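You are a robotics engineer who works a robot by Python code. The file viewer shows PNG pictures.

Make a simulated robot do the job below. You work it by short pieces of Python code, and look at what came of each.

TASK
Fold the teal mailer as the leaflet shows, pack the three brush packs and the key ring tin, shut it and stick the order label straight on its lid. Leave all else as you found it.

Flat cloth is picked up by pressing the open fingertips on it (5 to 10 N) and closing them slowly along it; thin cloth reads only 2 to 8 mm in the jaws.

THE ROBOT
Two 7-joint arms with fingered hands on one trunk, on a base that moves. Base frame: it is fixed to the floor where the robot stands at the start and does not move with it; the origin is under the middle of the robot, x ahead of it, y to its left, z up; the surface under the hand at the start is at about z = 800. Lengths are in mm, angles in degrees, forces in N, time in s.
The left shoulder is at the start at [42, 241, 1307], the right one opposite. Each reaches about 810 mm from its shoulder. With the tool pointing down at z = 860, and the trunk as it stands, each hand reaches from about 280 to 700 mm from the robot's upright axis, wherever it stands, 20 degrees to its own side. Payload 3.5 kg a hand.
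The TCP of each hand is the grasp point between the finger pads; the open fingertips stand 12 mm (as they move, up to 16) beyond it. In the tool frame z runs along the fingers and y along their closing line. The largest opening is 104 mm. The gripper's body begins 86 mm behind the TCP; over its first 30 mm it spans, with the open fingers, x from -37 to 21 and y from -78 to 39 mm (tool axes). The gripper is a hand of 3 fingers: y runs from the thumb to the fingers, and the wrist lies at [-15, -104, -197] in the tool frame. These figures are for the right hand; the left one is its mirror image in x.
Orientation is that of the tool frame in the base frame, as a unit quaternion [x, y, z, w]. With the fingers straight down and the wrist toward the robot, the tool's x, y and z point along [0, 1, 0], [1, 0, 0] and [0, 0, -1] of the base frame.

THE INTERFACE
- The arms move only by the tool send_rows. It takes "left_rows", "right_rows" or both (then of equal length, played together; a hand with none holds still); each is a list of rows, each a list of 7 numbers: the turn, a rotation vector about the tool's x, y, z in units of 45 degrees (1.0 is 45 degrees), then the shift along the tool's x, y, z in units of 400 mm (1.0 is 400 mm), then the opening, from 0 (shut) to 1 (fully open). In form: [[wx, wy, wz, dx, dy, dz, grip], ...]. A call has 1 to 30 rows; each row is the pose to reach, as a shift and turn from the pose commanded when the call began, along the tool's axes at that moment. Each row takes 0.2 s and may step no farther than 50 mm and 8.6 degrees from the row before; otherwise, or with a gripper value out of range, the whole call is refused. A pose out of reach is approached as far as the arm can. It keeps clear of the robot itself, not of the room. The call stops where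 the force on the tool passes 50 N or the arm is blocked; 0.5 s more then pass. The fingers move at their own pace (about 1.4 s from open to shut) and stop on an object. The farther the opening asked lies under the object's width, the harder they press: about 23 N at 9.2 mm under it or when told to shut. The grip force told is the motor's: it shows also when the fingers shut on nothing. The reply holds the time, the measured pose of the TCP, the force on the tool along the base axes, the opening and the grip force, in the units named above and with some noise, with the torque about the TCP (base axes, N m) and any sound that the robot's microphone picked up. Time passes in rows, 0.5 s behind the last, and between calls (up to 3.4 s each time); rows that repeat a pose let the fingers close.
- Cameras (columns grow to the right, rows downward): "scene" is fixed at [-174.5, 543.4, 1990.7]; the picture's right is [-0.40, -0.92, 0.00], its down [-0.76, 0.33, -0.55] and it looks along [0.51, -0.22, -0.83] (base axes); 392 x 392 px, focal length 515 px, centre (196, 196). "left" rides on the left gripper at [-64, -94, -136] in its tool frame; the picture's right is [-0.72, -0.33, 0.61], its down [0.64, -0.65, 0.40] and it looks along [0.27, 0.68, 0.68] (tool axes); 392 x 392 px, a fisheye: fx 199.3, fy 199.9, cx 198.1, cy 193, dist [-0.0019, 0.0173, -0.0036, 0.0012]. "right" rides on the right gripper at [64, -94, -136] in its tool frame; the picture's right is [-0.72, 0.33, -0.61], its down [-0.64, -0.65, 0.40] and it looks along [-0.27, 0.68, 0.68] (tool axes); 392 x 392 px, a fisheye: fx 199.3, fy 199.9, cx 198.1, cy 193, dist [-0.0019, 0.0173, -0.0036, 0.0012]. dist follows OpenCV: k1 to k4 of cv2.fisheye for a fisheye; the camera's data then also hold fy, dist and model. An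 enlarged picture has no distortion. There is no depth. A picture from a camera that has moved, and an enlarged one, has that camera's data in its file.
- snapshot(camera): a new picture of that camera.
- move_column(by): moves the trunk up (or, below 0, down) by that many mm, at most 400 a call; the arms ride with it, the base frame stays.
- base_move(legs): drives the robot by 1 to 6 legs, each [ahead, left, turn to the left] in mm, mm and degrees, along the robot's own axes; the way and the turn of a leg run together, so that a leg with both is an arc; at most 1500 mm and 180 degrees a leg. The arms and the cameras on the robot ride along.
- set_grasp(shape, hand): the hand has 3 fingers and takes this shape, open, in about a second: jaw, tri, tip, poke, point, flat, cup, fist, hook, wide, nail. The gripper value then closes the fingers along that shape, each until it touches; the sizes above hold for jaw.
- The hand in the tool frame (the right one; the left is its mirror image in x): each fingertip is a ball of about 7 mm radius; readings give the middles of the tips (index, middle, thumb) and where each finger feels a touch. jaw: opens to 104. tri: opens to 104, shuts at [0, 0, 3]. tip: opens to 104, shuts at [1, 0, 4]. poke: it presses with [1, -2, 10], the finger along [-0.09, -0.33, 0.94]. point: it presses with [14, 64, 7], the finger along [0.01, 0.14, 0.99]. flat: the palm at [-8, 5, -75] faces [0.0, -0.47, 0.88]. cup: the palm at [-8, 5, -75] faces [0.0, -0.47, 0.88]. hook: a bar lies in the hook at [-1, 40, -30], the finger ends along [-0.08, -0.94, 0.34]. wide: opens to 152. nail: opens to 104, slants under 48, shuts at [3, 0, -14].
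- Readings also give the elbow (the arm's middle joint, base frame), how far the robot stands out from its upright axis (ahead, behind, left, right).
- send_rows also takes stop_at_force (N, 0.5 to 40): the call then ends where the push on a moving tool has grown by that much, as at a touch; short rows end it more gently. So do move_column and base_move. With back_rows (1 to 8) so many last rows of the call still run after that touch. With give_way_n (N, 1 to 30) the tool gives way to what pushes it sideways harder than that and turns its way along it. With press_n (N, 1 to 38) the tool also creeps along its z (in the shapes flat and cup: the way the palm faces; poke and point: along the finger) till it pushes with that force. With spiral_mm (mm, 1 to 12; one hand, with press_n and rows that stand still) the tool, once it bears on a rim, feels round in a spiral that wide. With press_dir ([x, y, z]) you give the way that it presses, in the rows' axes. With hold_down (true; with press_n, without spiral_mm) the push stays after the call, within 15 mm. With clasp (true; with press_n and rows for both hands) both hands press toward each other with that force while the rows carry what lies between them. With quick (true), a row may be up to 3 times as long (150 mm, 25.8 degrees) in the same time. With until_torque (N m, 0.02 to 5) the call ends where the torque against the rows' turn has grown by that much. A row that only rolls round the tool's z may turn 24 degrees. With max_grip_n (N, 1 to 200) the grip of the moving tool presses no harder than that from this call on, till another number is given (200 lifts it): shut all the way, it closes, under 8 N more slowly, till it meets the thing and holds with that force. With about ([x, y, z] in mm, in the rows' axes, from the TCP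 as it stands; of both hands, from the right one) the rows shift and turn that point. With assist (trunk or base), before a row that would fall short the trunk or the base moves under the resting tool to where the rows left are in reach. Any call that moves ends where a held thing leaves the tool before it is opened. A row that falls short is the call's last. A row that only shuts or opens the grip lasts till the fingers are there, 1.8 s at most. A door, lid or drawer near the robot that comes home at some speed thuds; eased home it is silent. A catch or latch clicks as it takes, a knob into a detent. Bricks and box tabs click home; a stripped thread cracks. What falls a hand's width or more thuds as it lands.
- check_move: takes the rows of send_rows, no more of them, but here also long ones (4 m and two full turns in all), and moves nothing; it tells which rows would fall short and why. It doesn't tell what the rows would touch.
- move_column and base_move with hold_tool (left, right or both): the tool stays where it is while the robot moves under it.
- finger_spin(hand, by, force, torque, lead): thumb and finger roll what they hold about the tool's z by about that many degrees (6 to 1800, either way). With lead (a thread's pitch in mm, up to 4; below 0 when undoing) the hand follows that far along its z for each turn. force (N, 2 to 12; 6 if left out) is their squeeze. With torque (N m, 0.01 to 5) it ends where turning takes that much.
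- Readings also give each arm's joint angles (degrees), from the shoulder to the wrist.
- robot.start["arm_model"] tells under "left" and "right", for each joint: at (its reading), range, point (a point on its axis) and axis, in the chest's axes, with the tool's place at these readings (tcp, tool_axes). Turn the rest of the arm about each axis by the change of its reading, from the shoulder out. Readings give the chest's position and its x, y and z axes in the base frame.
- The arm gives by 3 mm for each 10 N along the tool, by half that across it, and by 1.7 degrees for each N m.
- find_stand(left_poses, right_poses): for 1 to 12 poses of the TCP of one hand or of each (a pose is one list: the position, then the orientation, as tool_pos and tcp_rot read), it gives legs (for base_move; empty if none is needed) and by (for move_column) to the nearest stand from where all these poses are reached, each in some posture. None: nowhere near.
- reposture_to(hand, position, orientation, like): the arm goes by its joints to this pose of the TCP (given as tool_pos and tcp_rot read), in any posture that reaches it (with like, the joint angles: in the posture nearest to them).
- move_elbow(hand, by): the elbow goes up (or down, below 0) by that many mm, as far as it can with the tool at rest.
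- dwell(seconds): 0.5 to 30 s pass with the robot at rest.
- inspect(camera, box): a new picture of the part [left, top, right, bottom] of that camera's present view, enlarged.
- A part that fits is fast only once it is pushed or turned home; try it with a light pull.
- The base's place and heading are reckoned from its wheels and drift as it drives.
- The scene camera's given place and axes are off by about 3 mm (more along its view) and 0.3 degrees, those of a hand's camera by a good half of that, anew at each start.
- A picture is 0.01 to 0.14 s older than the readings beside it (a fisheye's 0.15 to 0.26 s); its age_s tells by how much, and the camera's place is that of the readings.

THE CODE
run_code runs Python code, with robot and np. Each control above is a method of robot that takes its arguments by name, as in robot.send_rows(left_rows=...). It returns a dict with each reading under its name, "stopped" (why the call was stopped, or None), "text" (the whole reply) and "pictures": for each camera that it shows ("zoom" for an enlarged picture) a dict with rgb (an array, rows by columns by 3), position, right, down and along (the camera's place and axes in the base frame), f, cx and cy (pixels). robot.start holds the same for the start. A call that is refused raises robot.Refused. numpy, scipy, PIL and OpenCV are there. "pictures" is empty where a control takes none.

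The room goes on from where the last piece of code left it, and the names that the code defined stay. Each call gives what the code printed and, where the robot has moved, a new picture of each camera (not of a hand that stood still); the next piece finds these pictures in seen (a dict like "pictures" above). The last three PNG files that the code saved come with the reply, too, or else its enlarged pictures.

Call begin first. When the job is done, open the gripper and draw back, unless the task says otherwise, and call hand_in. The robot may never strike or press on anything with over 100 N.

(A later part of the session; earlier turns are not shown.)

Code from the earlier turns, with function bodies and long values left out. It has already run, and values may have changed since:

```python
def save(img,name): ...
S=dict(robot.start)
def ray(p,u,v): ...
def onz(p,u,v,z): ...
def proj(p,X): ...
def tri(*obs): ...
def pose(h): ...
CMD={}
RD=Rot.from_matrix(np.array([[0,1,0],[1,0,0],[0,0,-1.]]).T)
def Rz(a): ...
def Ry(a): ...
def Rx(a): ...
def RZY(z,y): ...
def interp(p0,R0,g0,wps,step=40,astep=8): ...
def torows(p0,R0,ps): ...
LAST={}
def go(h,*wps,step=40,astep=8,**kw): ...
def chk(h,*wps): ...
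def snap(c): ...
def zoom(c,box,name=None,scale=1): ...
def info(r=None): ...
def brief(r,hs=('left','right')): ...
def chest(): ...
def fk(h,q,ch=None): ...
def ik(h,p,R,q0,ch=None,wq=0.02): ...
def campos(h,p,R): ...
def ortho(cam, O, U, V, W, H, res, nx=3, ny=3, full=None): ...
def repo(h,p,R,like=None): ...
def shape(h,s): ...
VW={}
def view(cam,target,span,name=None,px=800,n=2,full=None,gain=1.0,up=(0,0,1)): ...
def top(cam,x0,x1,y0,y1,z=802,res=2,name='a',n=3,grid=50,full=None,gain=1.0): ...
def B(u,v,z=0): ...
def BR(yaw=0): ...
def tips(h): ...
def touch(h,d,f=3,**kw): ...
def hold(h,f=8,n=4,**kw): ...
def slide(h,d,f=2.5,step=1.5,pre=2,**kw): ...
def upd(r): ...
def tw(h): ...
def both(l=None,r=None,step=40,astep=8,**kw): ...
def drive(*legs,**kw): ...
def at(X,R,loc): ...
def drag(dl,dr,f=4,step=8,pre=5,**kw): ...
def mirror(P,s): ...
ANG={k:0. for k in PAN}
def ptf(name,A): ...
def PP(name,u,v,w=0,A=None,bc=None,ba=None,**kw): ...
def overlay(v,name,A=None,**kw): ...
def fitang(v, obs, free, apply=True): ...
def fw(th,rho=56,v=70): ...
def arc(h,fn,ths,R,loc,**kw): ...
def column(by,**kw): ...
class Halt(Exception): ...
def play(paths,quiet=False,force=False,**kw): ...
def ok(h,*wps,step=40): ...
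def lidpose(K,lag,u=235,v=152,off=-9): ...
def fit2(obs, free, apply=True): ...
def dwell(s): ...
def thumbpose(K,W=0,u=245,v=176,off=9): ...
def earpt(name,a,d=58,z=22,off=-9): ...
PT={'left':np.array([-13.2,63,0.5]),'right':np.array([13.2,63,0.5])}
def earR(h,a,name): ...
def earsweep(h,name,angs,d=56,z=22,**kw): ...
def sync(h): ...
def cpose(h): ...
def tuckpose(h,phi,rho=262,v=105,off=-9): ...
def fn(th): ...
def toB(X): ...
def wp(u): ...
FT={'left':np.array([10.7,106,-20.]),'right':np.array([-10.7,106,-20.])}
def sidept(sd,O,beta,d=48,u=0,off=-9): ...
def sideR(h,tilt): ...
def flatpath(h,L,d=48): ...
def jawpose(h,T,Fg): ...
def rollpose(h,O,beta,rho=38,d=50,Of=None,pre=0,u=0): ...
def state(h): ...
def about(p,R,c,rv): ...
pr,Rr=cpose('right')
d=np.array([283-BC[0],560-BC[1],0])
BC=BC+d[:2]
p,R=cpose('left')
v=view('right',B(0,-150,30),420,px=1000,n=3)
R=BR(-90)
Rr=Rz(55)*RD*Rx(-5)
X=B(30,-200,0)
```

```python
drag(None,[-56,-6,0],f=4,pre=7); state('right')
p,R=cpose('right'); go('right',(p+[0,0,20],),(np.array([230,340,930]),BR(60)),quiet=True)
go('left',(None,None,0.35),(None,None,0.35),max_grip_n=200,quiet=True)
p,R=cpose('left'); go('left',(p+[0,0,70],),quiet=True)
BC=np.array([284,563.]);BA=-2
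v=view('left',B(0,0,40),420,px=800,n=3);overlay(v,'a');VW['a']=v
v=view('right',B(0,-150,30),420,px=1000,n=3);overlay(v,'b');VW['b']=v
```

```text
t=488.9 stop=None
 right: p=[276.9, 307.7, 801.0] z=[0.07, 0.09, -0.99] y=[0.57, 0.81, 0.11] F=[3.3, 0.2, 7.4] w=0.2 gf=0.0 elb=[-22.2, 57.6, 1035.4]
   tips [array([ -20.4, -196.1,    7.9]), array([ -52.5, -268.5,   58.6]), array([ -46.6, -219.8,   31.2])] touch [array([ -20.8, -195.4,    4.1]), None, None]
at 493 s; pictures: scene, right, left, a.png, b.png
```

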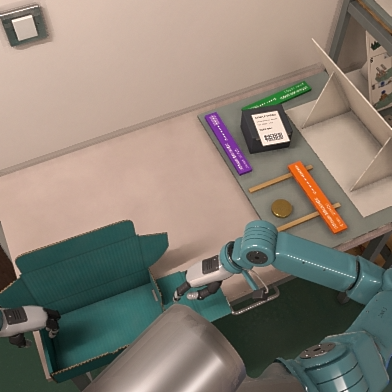

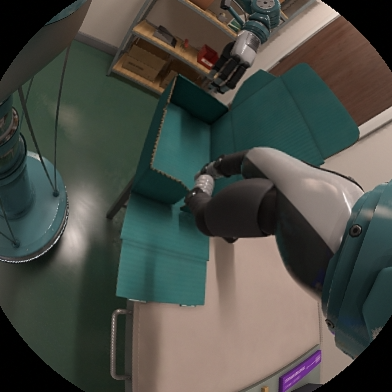

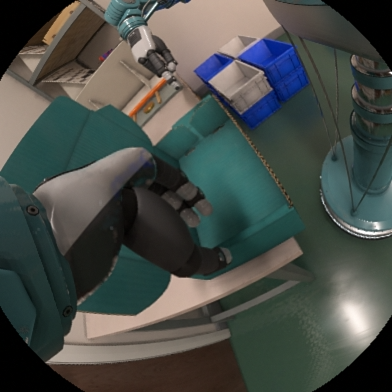

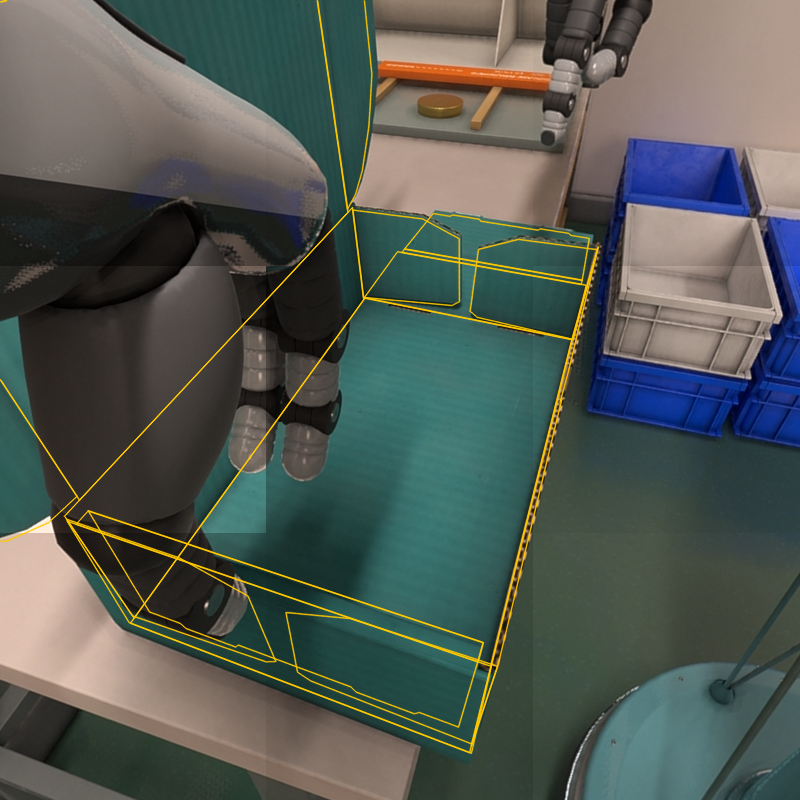

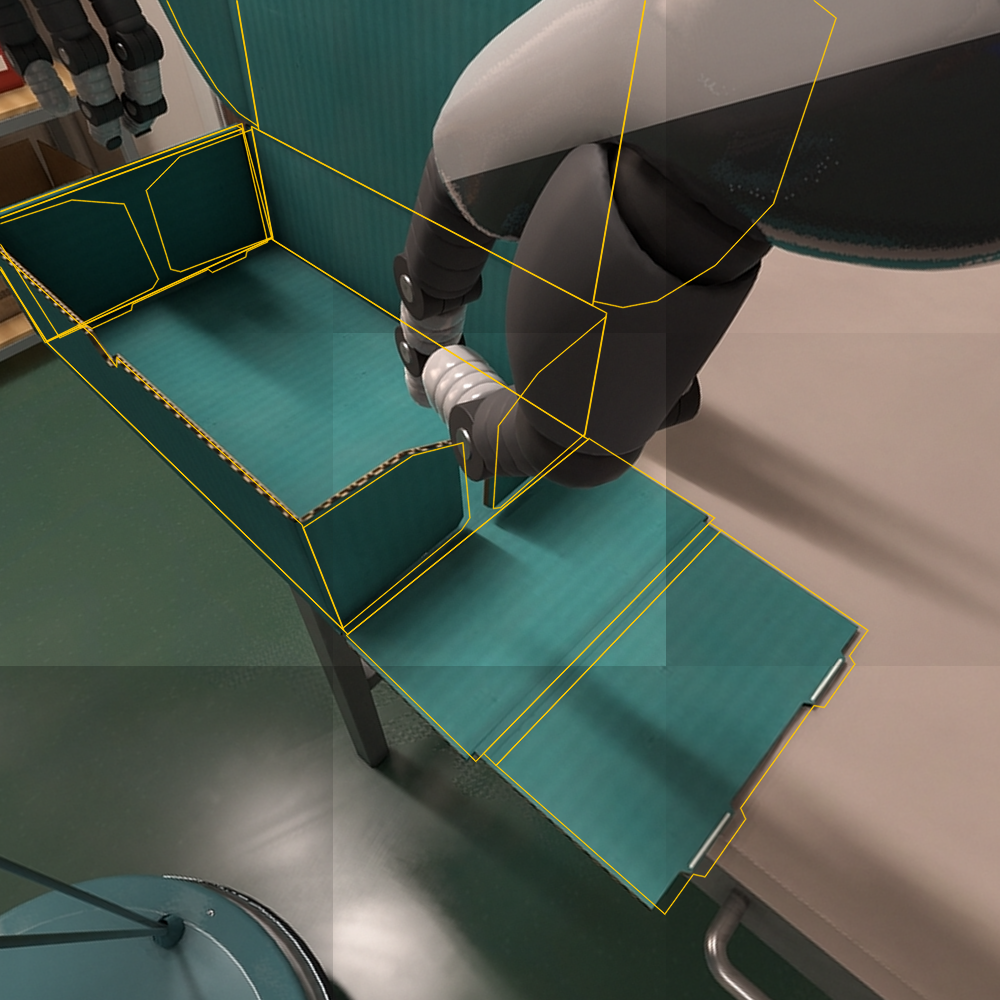

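```python
BC=np.array([283.5,565.3]);BA=-2.3
R=BR(-85)
go('left',(B(5,35,125),R,1.0),(B(5,35,125),R,1.0),(B(5,35,18),R,1.0),step=25,quiet=True)
hold('left',20,n=8); state('left')
Rs=BR(55)*Rx(-20)
go('right',(at(B(-100,-310,90),Rs,FT['right']),Rs),quiet=True); shape('right','flat')
w=[(at(B(-100,-315,-26),Rs,FT['right']),Rs),(at(B(-56,-258,-26),Rs,FT['right']),Rs)]
print(ok('right',*w))
go('right',*w,step=20); state('right')
view('right',B(-56,-258,-10),200,'a',px=600)
go('right',*[(at(sidept('r',O,b,d=40,u=-56),Rs,FT['right']),Rs) for O,b in((-5,0),(0,0),(7,3),(14,6),(22,8),(30,10),(38,10),(46,10),(54,10),(62,10),(70,10),(70,10))],step=20); state('right')
v=view('left',B(0,-180,60),300,px=700);overlay(v,'b',dict(ANG,Or=70,Sr=5,Ir=5));VW['b']=v
```

```text
t=497.7 stop=None
 left: p=[290.7, 598.9, 811.9] z=[0.01, -0.03, -1.0] y=[0.05, -1.0, 0.03] F=[-2.7, 6.1, 20.4] w=101.8 gf=0.1 elb=[123.6, 923.6, 1060.1]
   tips [array([  5.2, -25. ,  10.9]), array([ 21.9, -23.1,   9.5]), array([-0.3, 93.4,  8. ])] touch [None, array([ 18.9, -25.1,   1.6]), array([ 0.8, 93.4,  1.8])]
right flat [[12.7, 94.9, -23.3], [-10.4, 98.3, -10.9], [40.0, 56.6, -46.7]] 96.0
ok
t=504.9 stop=None
 right: p=[152.8, 244.1, 720.5] z=[0.21, 0.27, -0.94] y=[0.57, 0.75, 0.34] F=[0.1, -0.1, 0.2] w=96.0 gf=0.0 elb=[-191.3, 151.7, 973.2]
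   tips [array([ -81. , -252.6,  -23.4]), array([ -55.9, -256.2,  -24.8]), array([-129.3, -272.8,  -16.2])] touch []
t=508.3 stop=None
 right: p=[155.6, 320.5, 861.5] z=[0.21, 0.27, -0.94] y=[0.57, 0.74, 0.34] F=[0.0, -1.3, -0.5] w=96.0 gf=0.0 elb=[-207.6, 129.1, 995.9]
   tips [array([ -80.8, -176.5,  117.8]), array([ -56.5, -180.7,  115.2]), array([-129.2, -196.5,  124.9])] touch [None, array([ -54.7, -172.2,  117.6]), None]
at 509 s; pictures: scene, right, left, a.png, b.png
```

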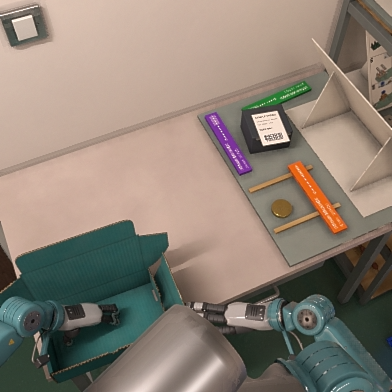

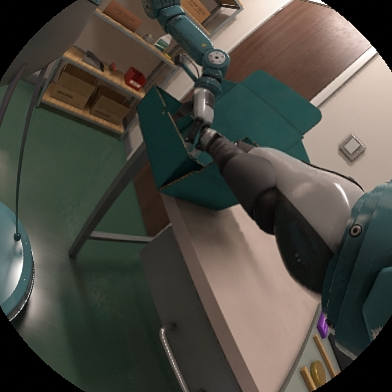

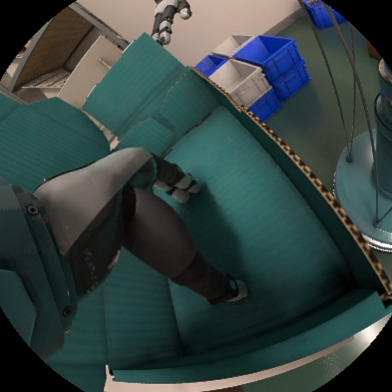

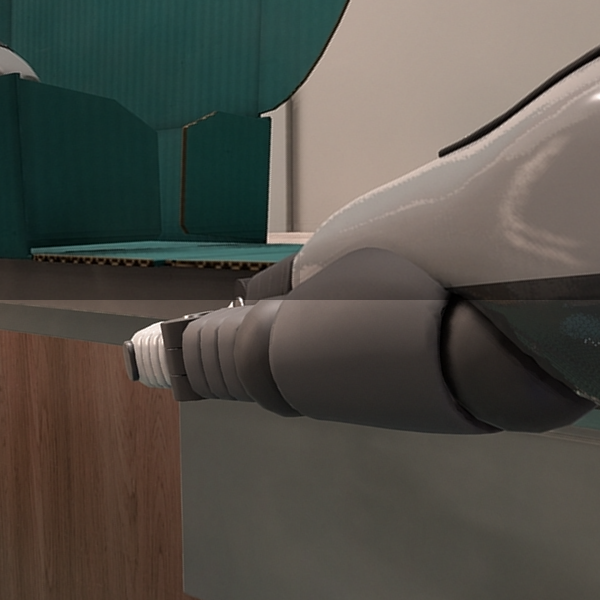

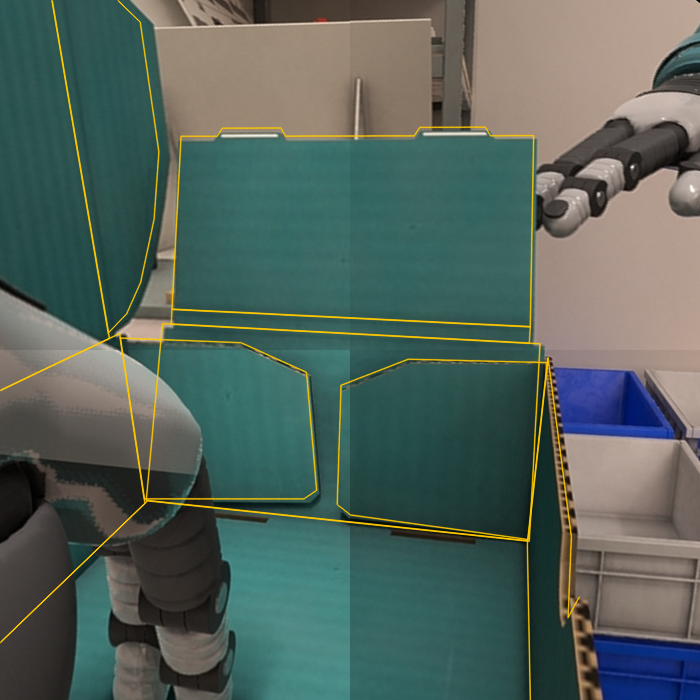

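```python
go('right',*[(at(sidept('r',O,b,d=40,u=-56),Rs,FT['right']),Rs) for O,b in((60,10),(50,10),(40,8),(30,5),(22,0))],step=20,quiet=True)
v=view('left',B(0,-180,60),300,px=500);overlay(v,'a',dict(ANG,Or=40,Sr=2,Ir=2))
go('right',*flatpath('right',[(22,0,20)]),step=20); state('right')
go('right',*flatpath('right',[(30,5,20),(38,8,20),(46,10,20),(54,12,20),(62,12,20),(70,12,18),(78,12,16),(85,14,14),(90,18,12),(90,25,12),(90,25,12)]),step=20); state('right')
v=view('left',B(0,-130,70),280,px=600);overlay(v,'b',dict(ANG,Or=90,Sr=12,Ir=12))
go('right',*flatpath('right',[(90,35,10),(90,45,8),(90,55,6),(90,65,5),(90,75,5),(90,85,5),(90,85,5)]),step=20); state('right')
v=view('left',B(0,-130,70),280,px=700);overlay(v,'c',dict(ANG,Or=90,Sr=42,Ir=43))
```

```text
t=515.2 stop=None
 right: p=[237.4, 219.9, 788.4] z=[0.1, 0.33, -0.94] y=[0.26, 0.9, 0.34] F=[-0.7, 0.7, -0.3] w=96.0 gf=0.2 elb=[-67.2, 94.8, 989.1]
   tips [array([ -24.5, -265.1,   44.6]), array([   1. , -259.9,   44.1]), array([ -62.4, -301.3,   51.6])] touch []
t=518.2 stop=None
 right: p=[239.3, 350.0, 889.8] z=[0.06, 0.2, -0.98] y=[0.28, 0.94, 0.21] F=[-1.1, -1.4, 1.3] w=96.0 gf=0.1 elb=[-34.9, 99.4, 988.9]
   tips [array([ -25.4, -128.4,  134.4]), array([  -0.7, -122.1,  132.2]), array([ -63.1, -163.1,  147.5])] touch [None, array([  -2. , -114.4,  134. ]), None]
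t=520.4 stop=None
 right: p=[241.3, 383.1, 864.9] z=[0.03, 0.1, -0.99] y=[0.28, 0.95, 0.1] F=[-0.4, -2.7, 1.4] w=96.0 gf=0.0 elb=[-11.3, 121.2, 977.8]
   tips [array([-23.7, -91.1,  99.6]), array([  1.3, -86.8,  96. ]), array([ -60.9, -124.2,  117.4])] touch [None, array([  0.9, -83.8,  90.3]), None]
at 521 s; pictures: scene, right, a.png, b.png, c.png
```

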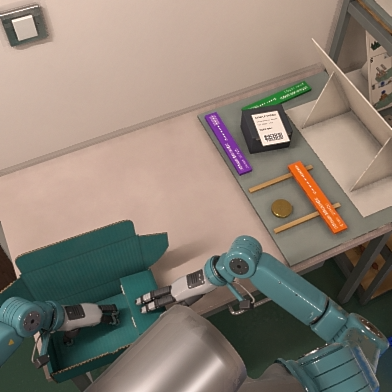

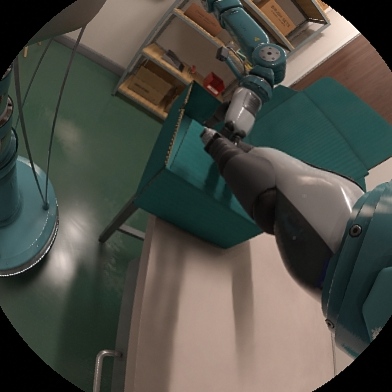

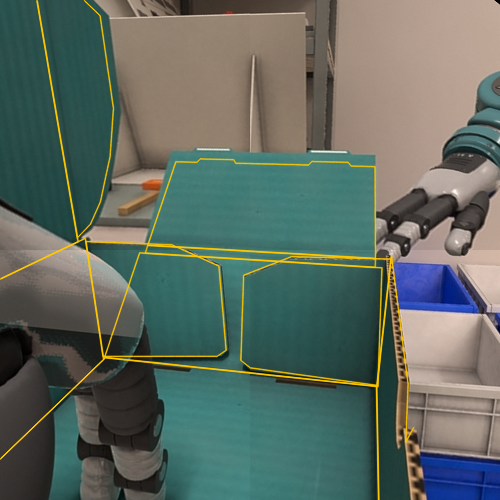

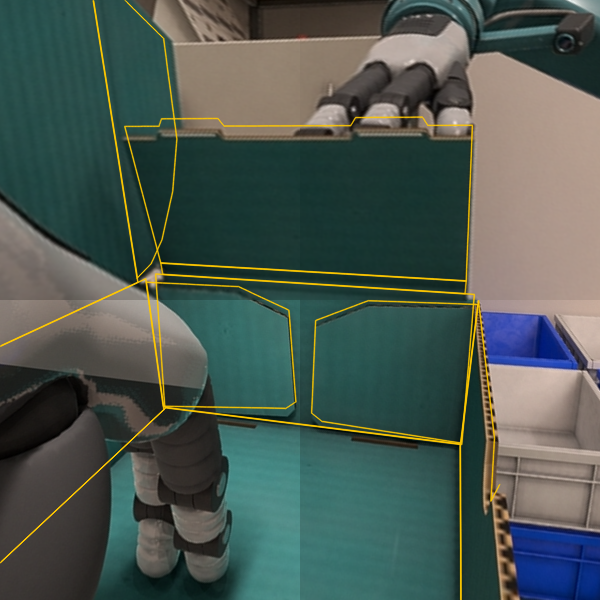

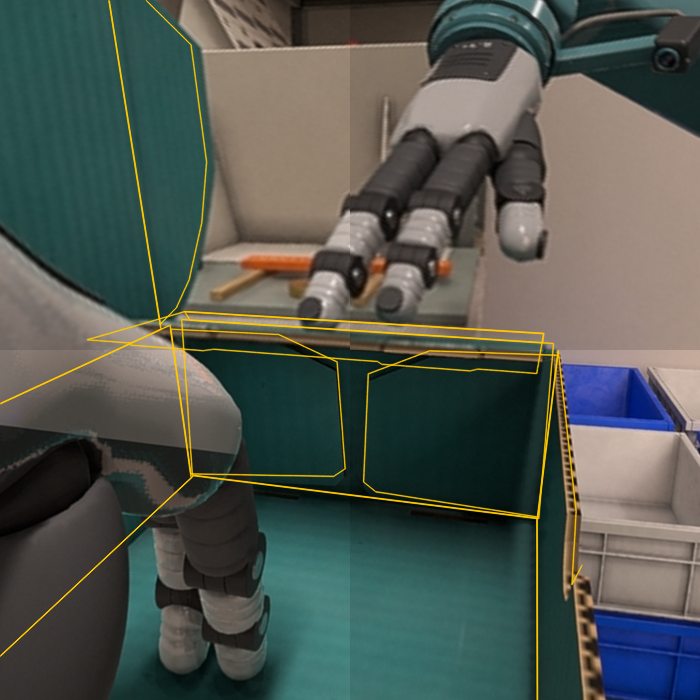

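```python
go('right',*flatpath('right',[(90,95,2),(90,105,-2),(90,115,-7),(90,125,-12),(90,125,-12)],d=50),step=20); state('right')
v=view('left',B(0,-130,60),260,px=600);overlay(v,'a',dict(ANG,Or=90,Sr=62,Ir=63))
dwell(6)
go('right',*flatpath('right',[(90,115,-7),(90,105,-2),(90,95,2),(88,85,5),(85,75,5),(80,65,5),(75,55,6),(70,45,8),(62,35,10),(55,25,12)],d=50),step=20,quiet=True)
p,R=cpose('right'); go('right',(p+[0,-50,40],),quiet=True); shape('right','jaw')
v=view('left',B(0,-160,60),300,px=700);overlay(v,'b',dict(ANG,Or=65,Sr=46,Ir=46));VW['b']=v
v=view('right',B(-10,-150,50),260,px=800);overlay(v,'c',dict(ANG,Or=65,Sr=46,Ir=46));VW['c']=v
```

```text
t=524.2 stop=None
 right: p=[238.4, 380.0, 861.6] z=[-0.05, -0.19, -0.98] y=[0.28, 0.94, -0.2] F=[0.0, 0.5, 1.1] w=96.0 gf=0.1 elb=[37.7, 142.5, 985.2]
   tips [array([-25.1, -88.3,  66.9]), array([ -0.7, -84.1,  61.1]), array([ -60.7, -114.4,   96. ])] touch [None, array([ -0.3, -86.1,  55.5]), None]
right jaw [[6.8, 60.9, 2.2], [-10.9, 59.9, 3.6], [8.6, -51.7, 3.0]] 100.2
at 537 s; pictures: scene, right, a.png, b.png, c.png
```

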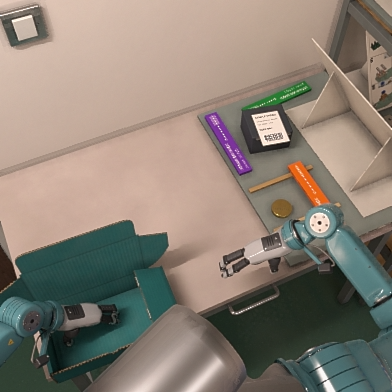

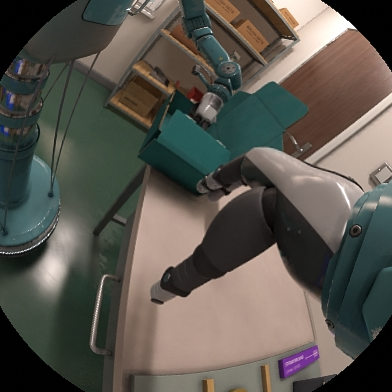

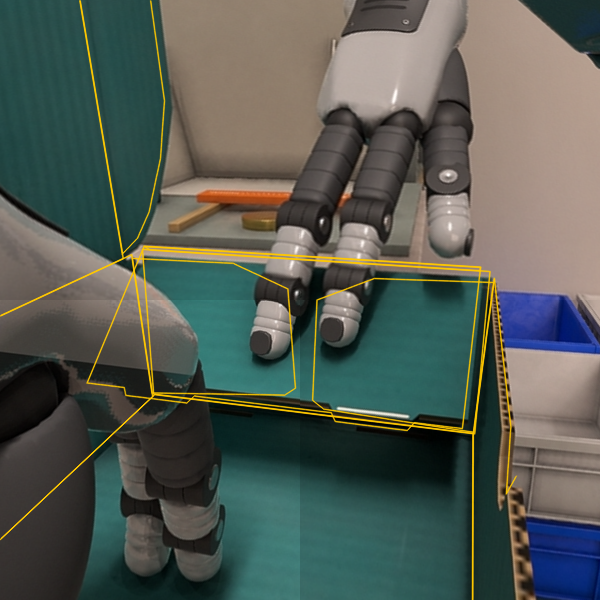

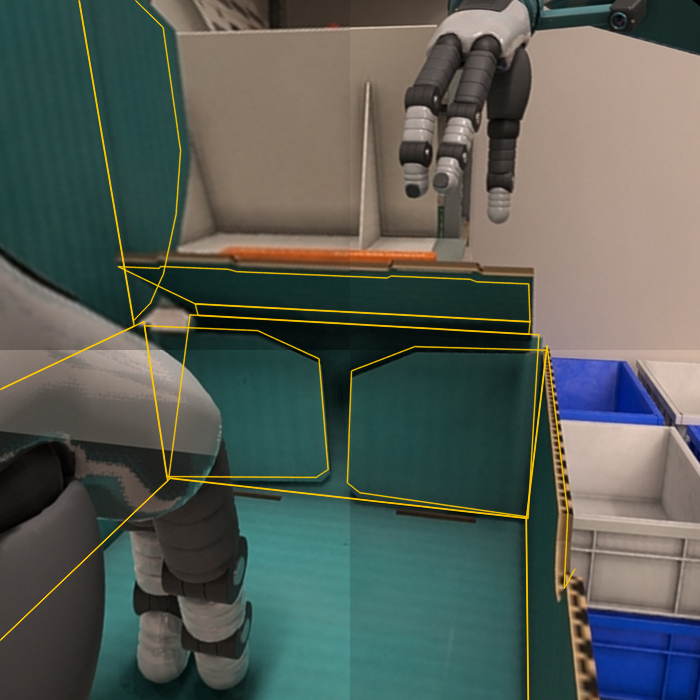

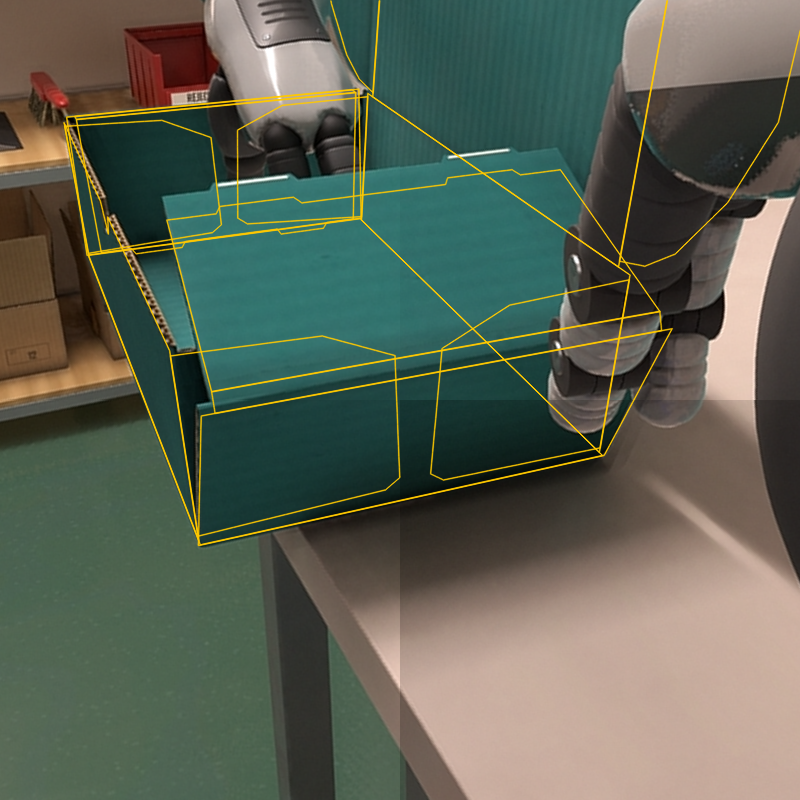

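```python
def jp(h,tv,tz,fv,fz):
    s=1 if h=='left' else -1
    return jawpose(h,B(0,s*tv,tz),B(0,s*fv,fz))
p,R,g=jp('right',174,34,95,122)
go('right',(p-R.apply([0,0,55]),R,g),(p,R,g),step=25); state('right')
go('right',jp('right',166,36,93,115),jp('right',159,37,90,106),jp('right',153,38,87,97),rollpose('right',90,92),rollpose('right',90,94),rollpose('right',90,94),step=20); state('right')
v=view('left',B(0,-130,60),260,px=600);overlay(v,'a',dict(ANG,Or=90,Sr=47,Ir=47))
L=[(90,104),(90,113,37),(90,122,36,51),(90,131,35,52),(90,140,33,53),(90,149,31,54),(90,149,31,54)]
go('right',*[rollpose('right',*a,pre=2) for a in L],step=20); state('right')
v=view('left',B(0,-130,40),220,px=700);overlay(v,'b',dict(ANG,Or=90,Sr=75,Ir=75))
```

```text
t=541.0 stop=None
 right: p=[277.8, 429.0, 882.7] z=[0.03, 0.75, -0.66] y=[0.02, 0.66, 0.75] F=[-0.5, -0.1, 0.4] w=103.3 gf=0.0 elb=[8.0, 188.2, 950.8]
   tips [array([ -6.4, -95.1, 124.2]), array([ 10.6, -94.5, 124.1]), array([   0.1, -174.3,   36.6])] touch []
t=542.7 stop=None
 right: p=[277.5, 446.6, 862.1] z=[0.02, 0.57, -0.82] y=[0.04, 0.82, 0.57] F=[0.0, -5.7, -3.4] w=73.0 gf=22.9 elb=[12.4, 185.0, 957.8]
   tips [array([ -7.2, -83.2,  80.8]), array([ 10.4, -83.7,  82.2]), array([  -1.8, -155.2,   33.6])] touch [array([ -7.6, -89.1,  84. ]), array([ 10.1, -87.4,  81.2]), array([  -1.3, -150.3,   35. ])]
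t=545.2 stop=None
 right: p=[278.6, 446.8, 843.8] z=[0.01, 0.08, -1.0] y=[0.05, 1.0, 0.08] F=[0.3, 2.3, 6.5] w=58.6 gf=22.6 elb=[56.6, 177.2, 977.5]
   tips [array([ -5.8, -77.2,  43. ]), array([ 10.6, -82.1,  43.8]), array([  -1.6, -151.1,   38. ])] touch [array([ -8.1, -77.8,  71.1]), None, array([  -1.4, -156.8,   71.3])]
at 546 s; pictures: scene, right, a.png, b.png
```

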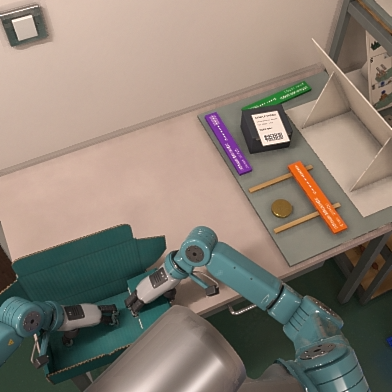

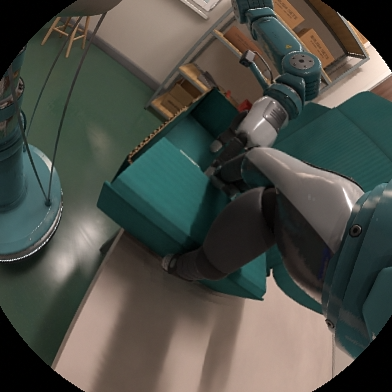

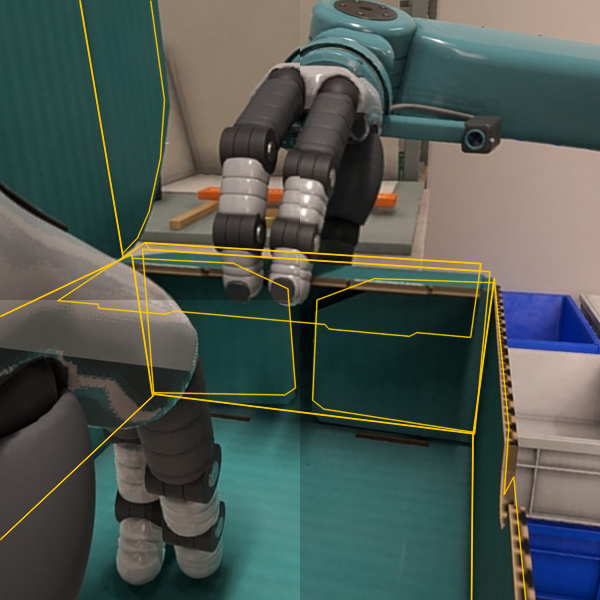

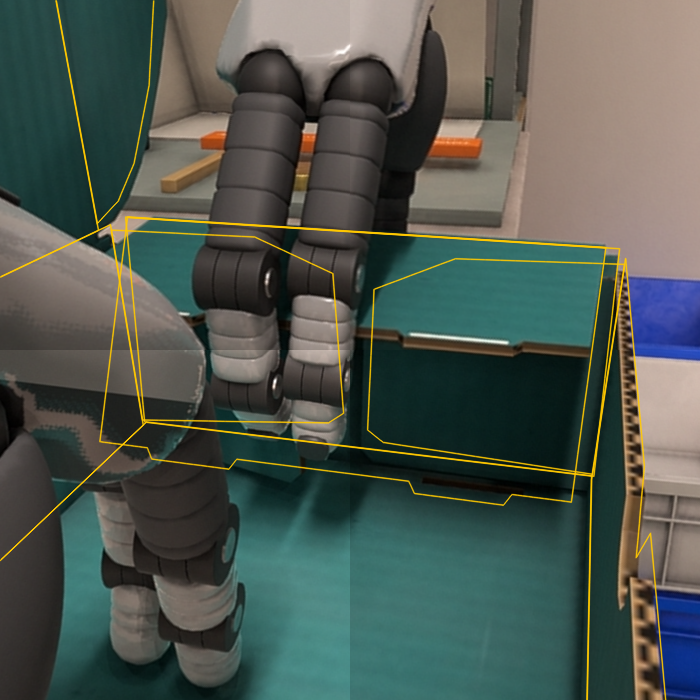

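```python
p,R=pose('right'); CMD['right']=None
go('right',(p,R,0.7),(p,R,0.8),(p,R,0.9),(p,R,0.9),(p,R,0.9)); state('right')
go('right',(p+[0,-4,45],R,0.9),(p+[0,-15,85],R,0.9),(p+[0,-90,90],BR(85)*Rx(-15),1.0),step=15)
v=view('left',B(0,-140,60),300,px=700);overlay(v,'b',dict(ANG,Or=70,Sr=48,Ir=48));VW['b']=v
v=view('right',B(-10,-120,40),280,px=900);overlay(v,'c',dict(ANG,Or=70,Sr=48,Ir=48));VW['c']=v
```

```text
t=550.9 stop=None
 right: p=[279.0, 446.5, 843.7] z=[0.01, 0.09, -1.0] y=[0.05, 0.99, 0.09] F=[0.1, 0.3, 0.7] w=91.4 gf=1.8 elb=[56.9, 178.8, 977.7]
   tips [array([ -5.2, -63.5,  44.5]), array([ 11.6, -67.7,  44.3]), array([  -0.3, -168.8,   35. ])] touch [array([ -8. , -82.4,  79. ]), None, array([  -2.4, -159.6,   68.8])]
t=554.0 stop=None
 right: p=[279.2, 356.6, 930.9] z=[0.03, 0.25, -0.97] y=[0.12, 0.96, 0.25] F=[-0.2, 0.5, -0.2] w=103.1 gf=0.2 elb=[31.1, 114.5, 1003.0]
at 555 s; pictures: scene, right, b.png, c.png
```

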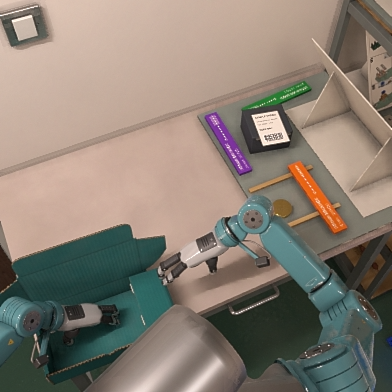

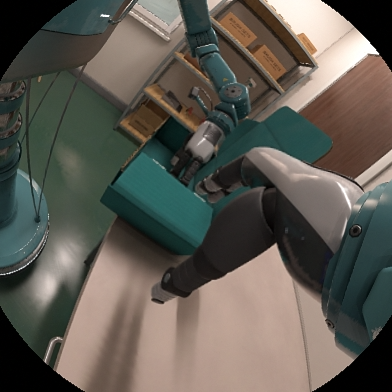

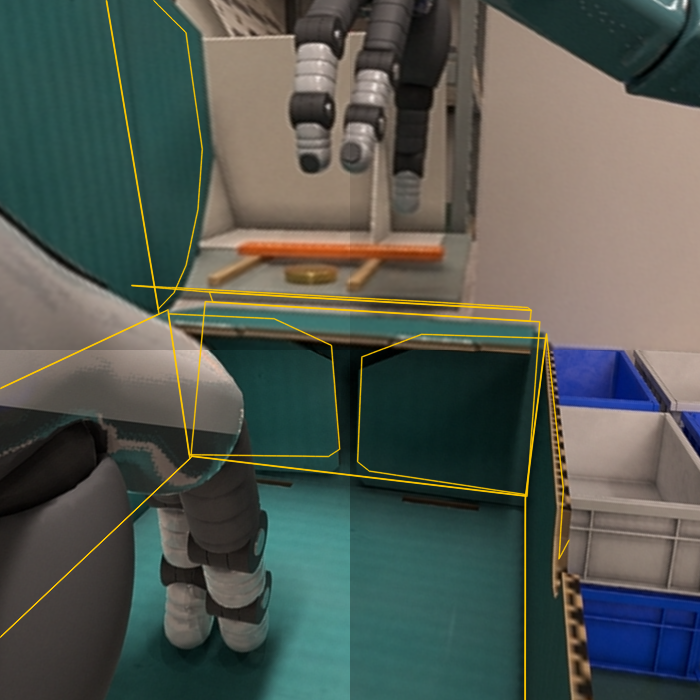

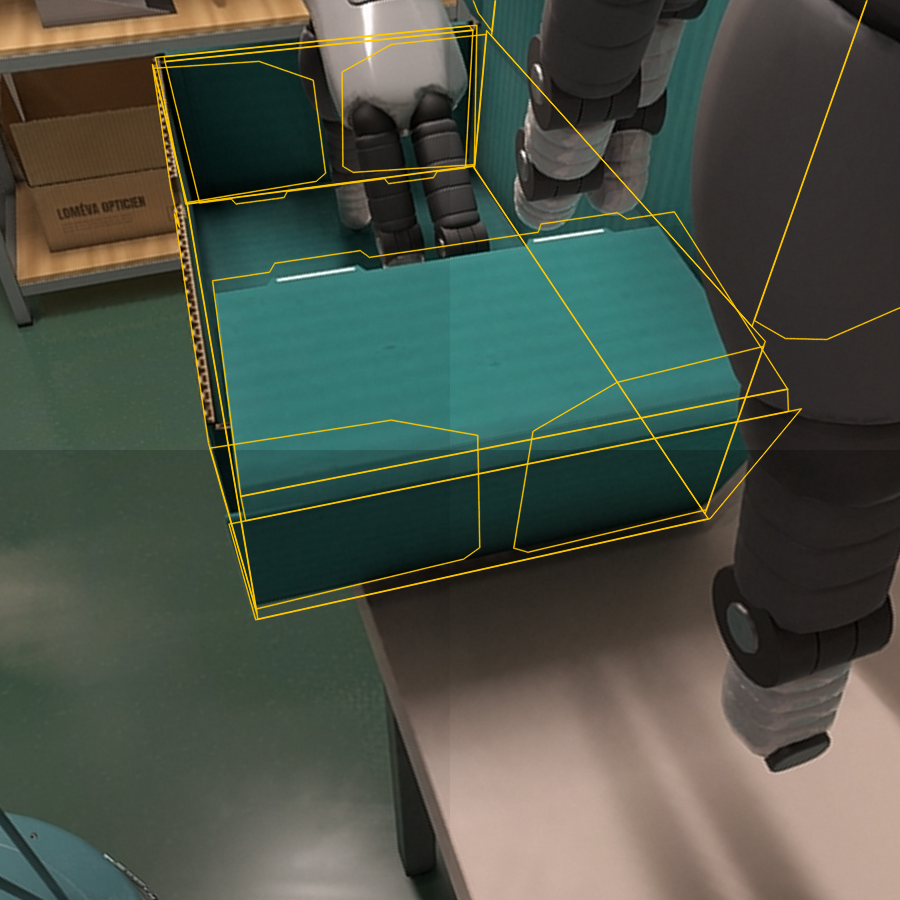

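```python
ANG.update(Or=68,Sr=55,Ir=50)
fit2({'c':[('F',-149.8,-135.5,213,424),('Or',-78,-138,256,602,-1),('Or',-78,-212.5,228,518,-1),('Ir',-71,-290.5,217,295,-1),('Ir',71,-290.5,657,227,-1),('F',-149.8,135.5,160,56)],
'b':[('base',-24.5,-132.3,403,498),('base',-56.5,-132.3,478,507),('base',24.5,-132.3,292,484),('F',-149.8,-135.5,548,340),('Ir',-71,-290.5,529,350)]},['x','y','a','F','Or','Ir'])
brief(LAST['r']); state('left')
```

```text
{'x': 283.4, 'y': 572.9, 'a': -2.6, 'F': 89.5, 'Or': 68.2, 'Ir': 50.8} res [0.4 0.6 1.  0.3 1.1 0.5 0.5 0.3 0.2 0.3 0.5] cam [-0.1  0.3  0.  -0.3  0.   0.9 -0.  -0.1  0.1  0.3 -0.   0.4]
t=554.0 stop=None
 left: p=[291.5, 598.9, 813.2] z=[0.01, -0.03, -1.0] y=[0.04, -1.0, 0.03] F=[-0.2, 0.8, 20.4] w=90.0 gf=0.1 elb=[127.1, 921.3, 1059.8]
 right: p=[279.2, 356.6, 930.9] z=[0.03, 0.25, -0.97] y=[0.12, 0.96, 0.25] F=[-0.2, 0.5, -0.2] w=103.1 gf=0.2 elb=[31.1, 114.5, 1003.0]
   tips [array([  6.2, -32.5,  12. ]), array([ 22.7, -31.3,  11.6]), array([ 2.2, 81.8, 11.3])] touch [None, array([ 20.3, -33. ,   3.6]), array([-2.1, 86.2,  2.6])]
at 555 s; pictures: none, as the robot has not moved
```

```python
p,R,g=jp('right',172,34,98,112)
go('right',(p-R.apply([0,0,55]),R,g),(p,R,g),step=25,quiet=True)
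go('right',jp('right',164,36,96,110),jp('right',158,37,94,108),jp('right',152,38,91,104),jp('right',147,38,88,98),jp('right',146.5,38,88,94),jp('right',146.5,38,88,94),step=20); state('right')
v=view('left',B(0,-130,60),260,px=600);overlay(v,'a',dict(ANG,Or=90))
v=view('right',B(-40,-130,50),220,px=700);overlay(v,'b',dict(ANG,Or=90))
```

```text
t=560.8 stop=None
 right: p=[277.3, 452.0, 867.3] z=[0.02, 0.69, -0.72] y=[0.04, 0.72, 0.69] F=[-0.2, -0.8, -1.5] w=76.7 gf=5.1 elb=[7.9, 198.2, 948.7]
   tips [array([ -6.6, -83.4,  96.1]), array([ 10.7, -87.8,  93.3]), array([  -0.4, -150.3,   35.8])] touch [None, None, array([  -0.3, -142.6,   35.1])]
at 562 s; pictures: scene, right, a.png, b.png
```

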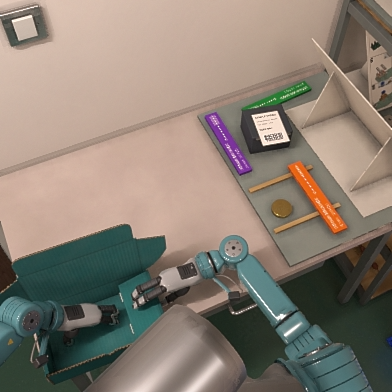

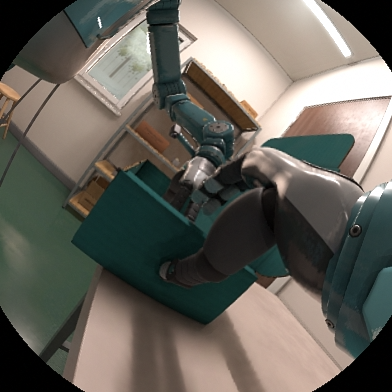

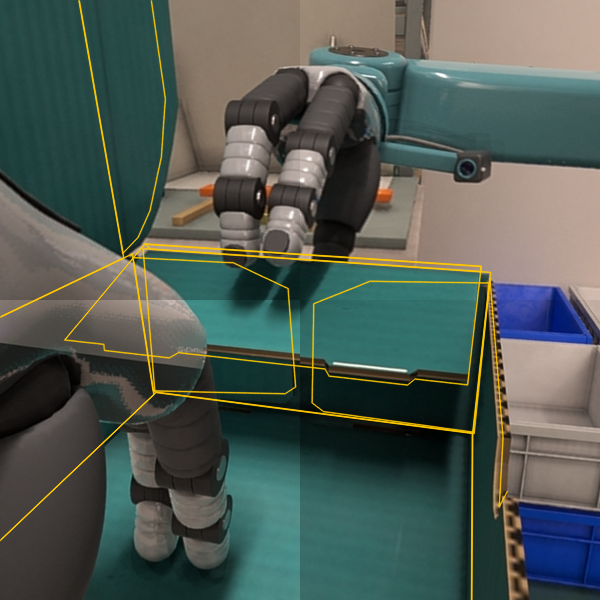

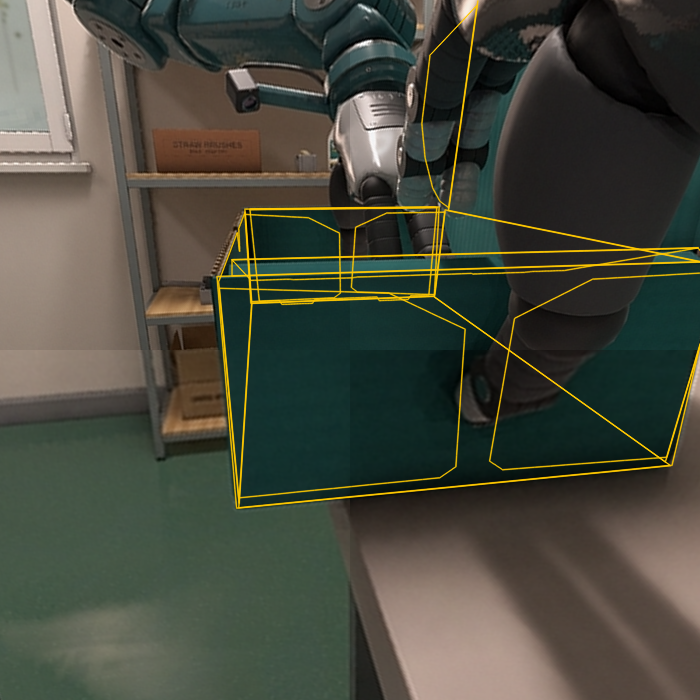

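```python
L=[(90,96,38,48),(90,104,38,48),(90,113,37,49),(90,122,36,50),(90,122,36,50)]
go('right',*[rollpose('right',*a,pre=3) for a in L],step=20); state('right')
v=view('left',B(0,-130,50),240,px=600);overlay(v,'a',dict(ANG,Or=90,Sr=61,Ir=61))
if S['right_grasp_force']<12:
    L=[(90,131,35,51),(90,140,33,52),(90,149,31,53),(90,149,31,53)]
    go('right',*[rollpose('right',*a,pre=3) for a in L],step=20); state('right')
    v=view('left',B(0,-130,40),220,px=700);overlay(v,'b',dict(ANG,Or=90,Sr=75,Ir=75))
```

```text
t=564.9 stop=None
 right: p=[279.6, 456.0, 852.0] z=[0.02, 0.35, -0.94] y=[0.04, 0.94, 0.35] F=[-1.3, -3.6, 3.2] w=51.8 gf=5.4 elb=[29.6, 183.8, 960.9]
   tips [array([ -4.1, -84.7,  59.6]), array([ 12.6, -83.7,  59.6]), array([   1.5, -146.4,   37.8])] touch [array([ -4.3, -88.6,  54.2]), None, array([   1., -140.,   37.])]
t=566.8 stop=None
 right: p=[277.7, 450.0, 838.6] z=[0.0, 0.09, -1.0] y=[0.05, 1.0, 0.09] F=[-0.1, -4.8, 1.9] w=37.7 gf=12.2 elb=[53.7, 184.7, 971.2]
   tips [array([ -5.3, -99.7,  37.9]), array([ 10.2, -97.9,  38. ]), array([  -0.8, -146.4,   34.6])] touch [array([  -6. , -104.2,   34. ]), None, array([  -0.1, -141.9,   33.7])]
at 567 s; pictures: scene, right, a.png, b.png
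```

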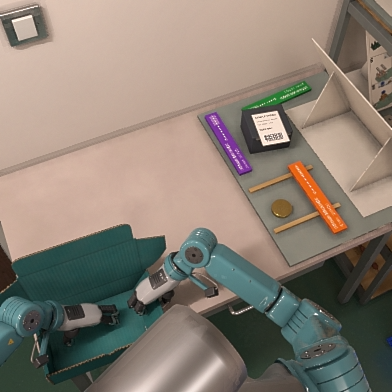

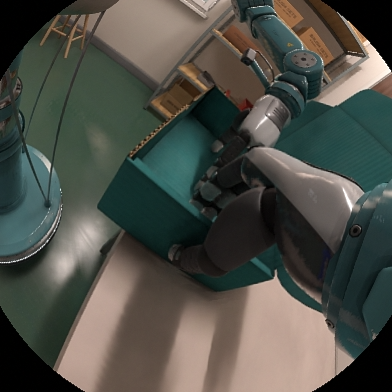

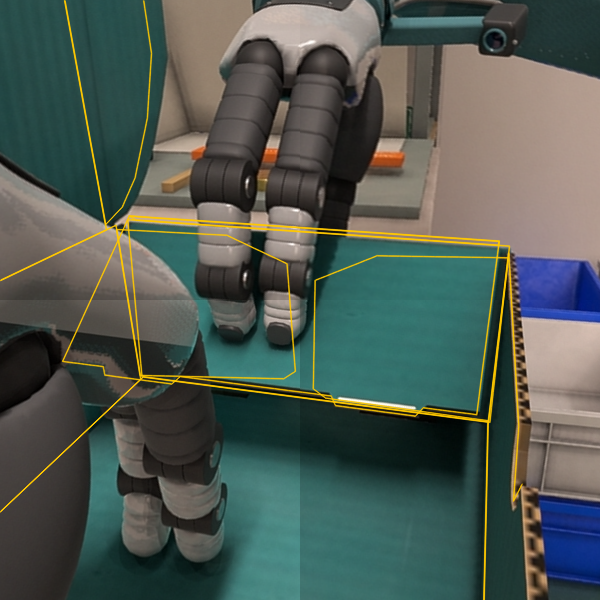

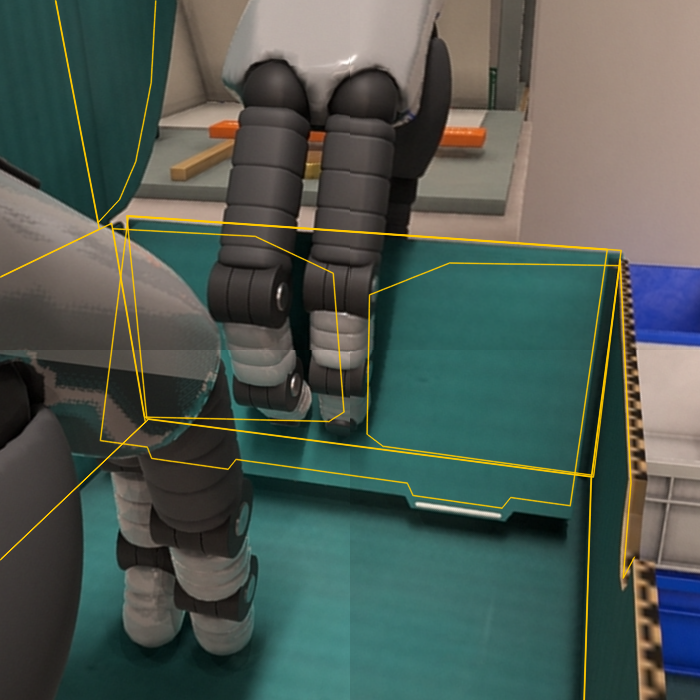

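```python
def pinch(h,tv,tz,tilt,g):
    s=1 if h=='left' else -1; dist=15+103*g; a=np.radians(tilt)
    p,R,_=jawpose(h,B(0,s*tv,tz),B(0,s*(tv-dist*np.cos(a)),tz+dist*np.sin(a))); return p,R,g
for tv,tz,tilt,g in((143,34,9,0.21),(142,34.5,13,0.14),(141,35,17,0.07),(141,35,21,0.0)):
    w=pinch('right',tv,tz,tilt,g)
    r=go('right',w,w,w,astep=2); state('right')
    if S['right_gripper_width']<9.5: break
view('left',B(-30,-130,20),140,'a',px=700);
```

```text
t=570.4 stop=None
 right: p=[278.7, 446.2, 838.9] z=[0.0, 0.15, -0.99] y=[0.05, 0.99, 0.15] F=[0.3, -3.5, 0.9] w=24.1 gf=5.5 elb=[49.0, 182.1, 968.4]
   tips [array([  -4.9, -108.9,   39.2]), array([  12.6, -108.4,   38.5]), array([   1. , -144.3,   33.5])] touch [array([  -4.7, -114.1,   36.4]), array([  12.2, -114.9,   36.9]), array([   1.4, -138.4,   32.7])]
t=571.8 stop=None
 right: p=[278.8, 442.7, 838.7] z=[0.01, 0.22, -0.98] y=[0.05, 0.98, 0.22] F=[0.7, -3.7, 0.8] w=20.2 gf=15.2 elb=[39.4, 175.2, 965.2]
   tips [array([  -5.4, -114.1,   39.3]), array([  12.9, -114.1,   38.6]), array([   1.9, -144.4,   33.3])] touch [array([  -3.9, -119.8,   38.3]), array([  12.6, -118.4,   38.6]), array([   1.2, -139.9,   33.6])]
t=572.8 stop=None
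 right: p=[277.0, 441.6, 840.0] z=[0.01, 0.28, -0.96] y=[0.05, 0.96, 0.28] F=[0.5, 0.2, -0.6] w=17.7 gf=23.5 elb=[31.9, 174.6, 965.2]
   tips [array([  -6.8, -114.6,   41.3]), array([   9.3, -115.4,   41.9]), array([  -0.3, -143.8,   34. ])] touch [array([  -7.2, -118.5,   39.7]), array([   9.8, -119.4,   40.3]), array([  -0.6, -140.1,   33.5])]
t=574.0 stop=None
 right: p=[277.9, 437.7, 840.4] z=[0.01, 0.35, -0.94] y=[0.04, 0.94, 0.35] F=[1.4, 1.6, -0.5] w=17.9 gf=23.2 elb=[24.4, 174.8, 966.4]
   tips [array([  -6.5, -117.9,   41.9]), array([  11.8, -118.8,   43.3]), array([   0.6, -147.4,   34.7])] touch [array([  -7. , -122.5,   40.1]), array([  11. , -123.3,   41.3]), array([   0.1, -141.8,   33.5])]
at 574 s; pictures: scene, right, a.png
```

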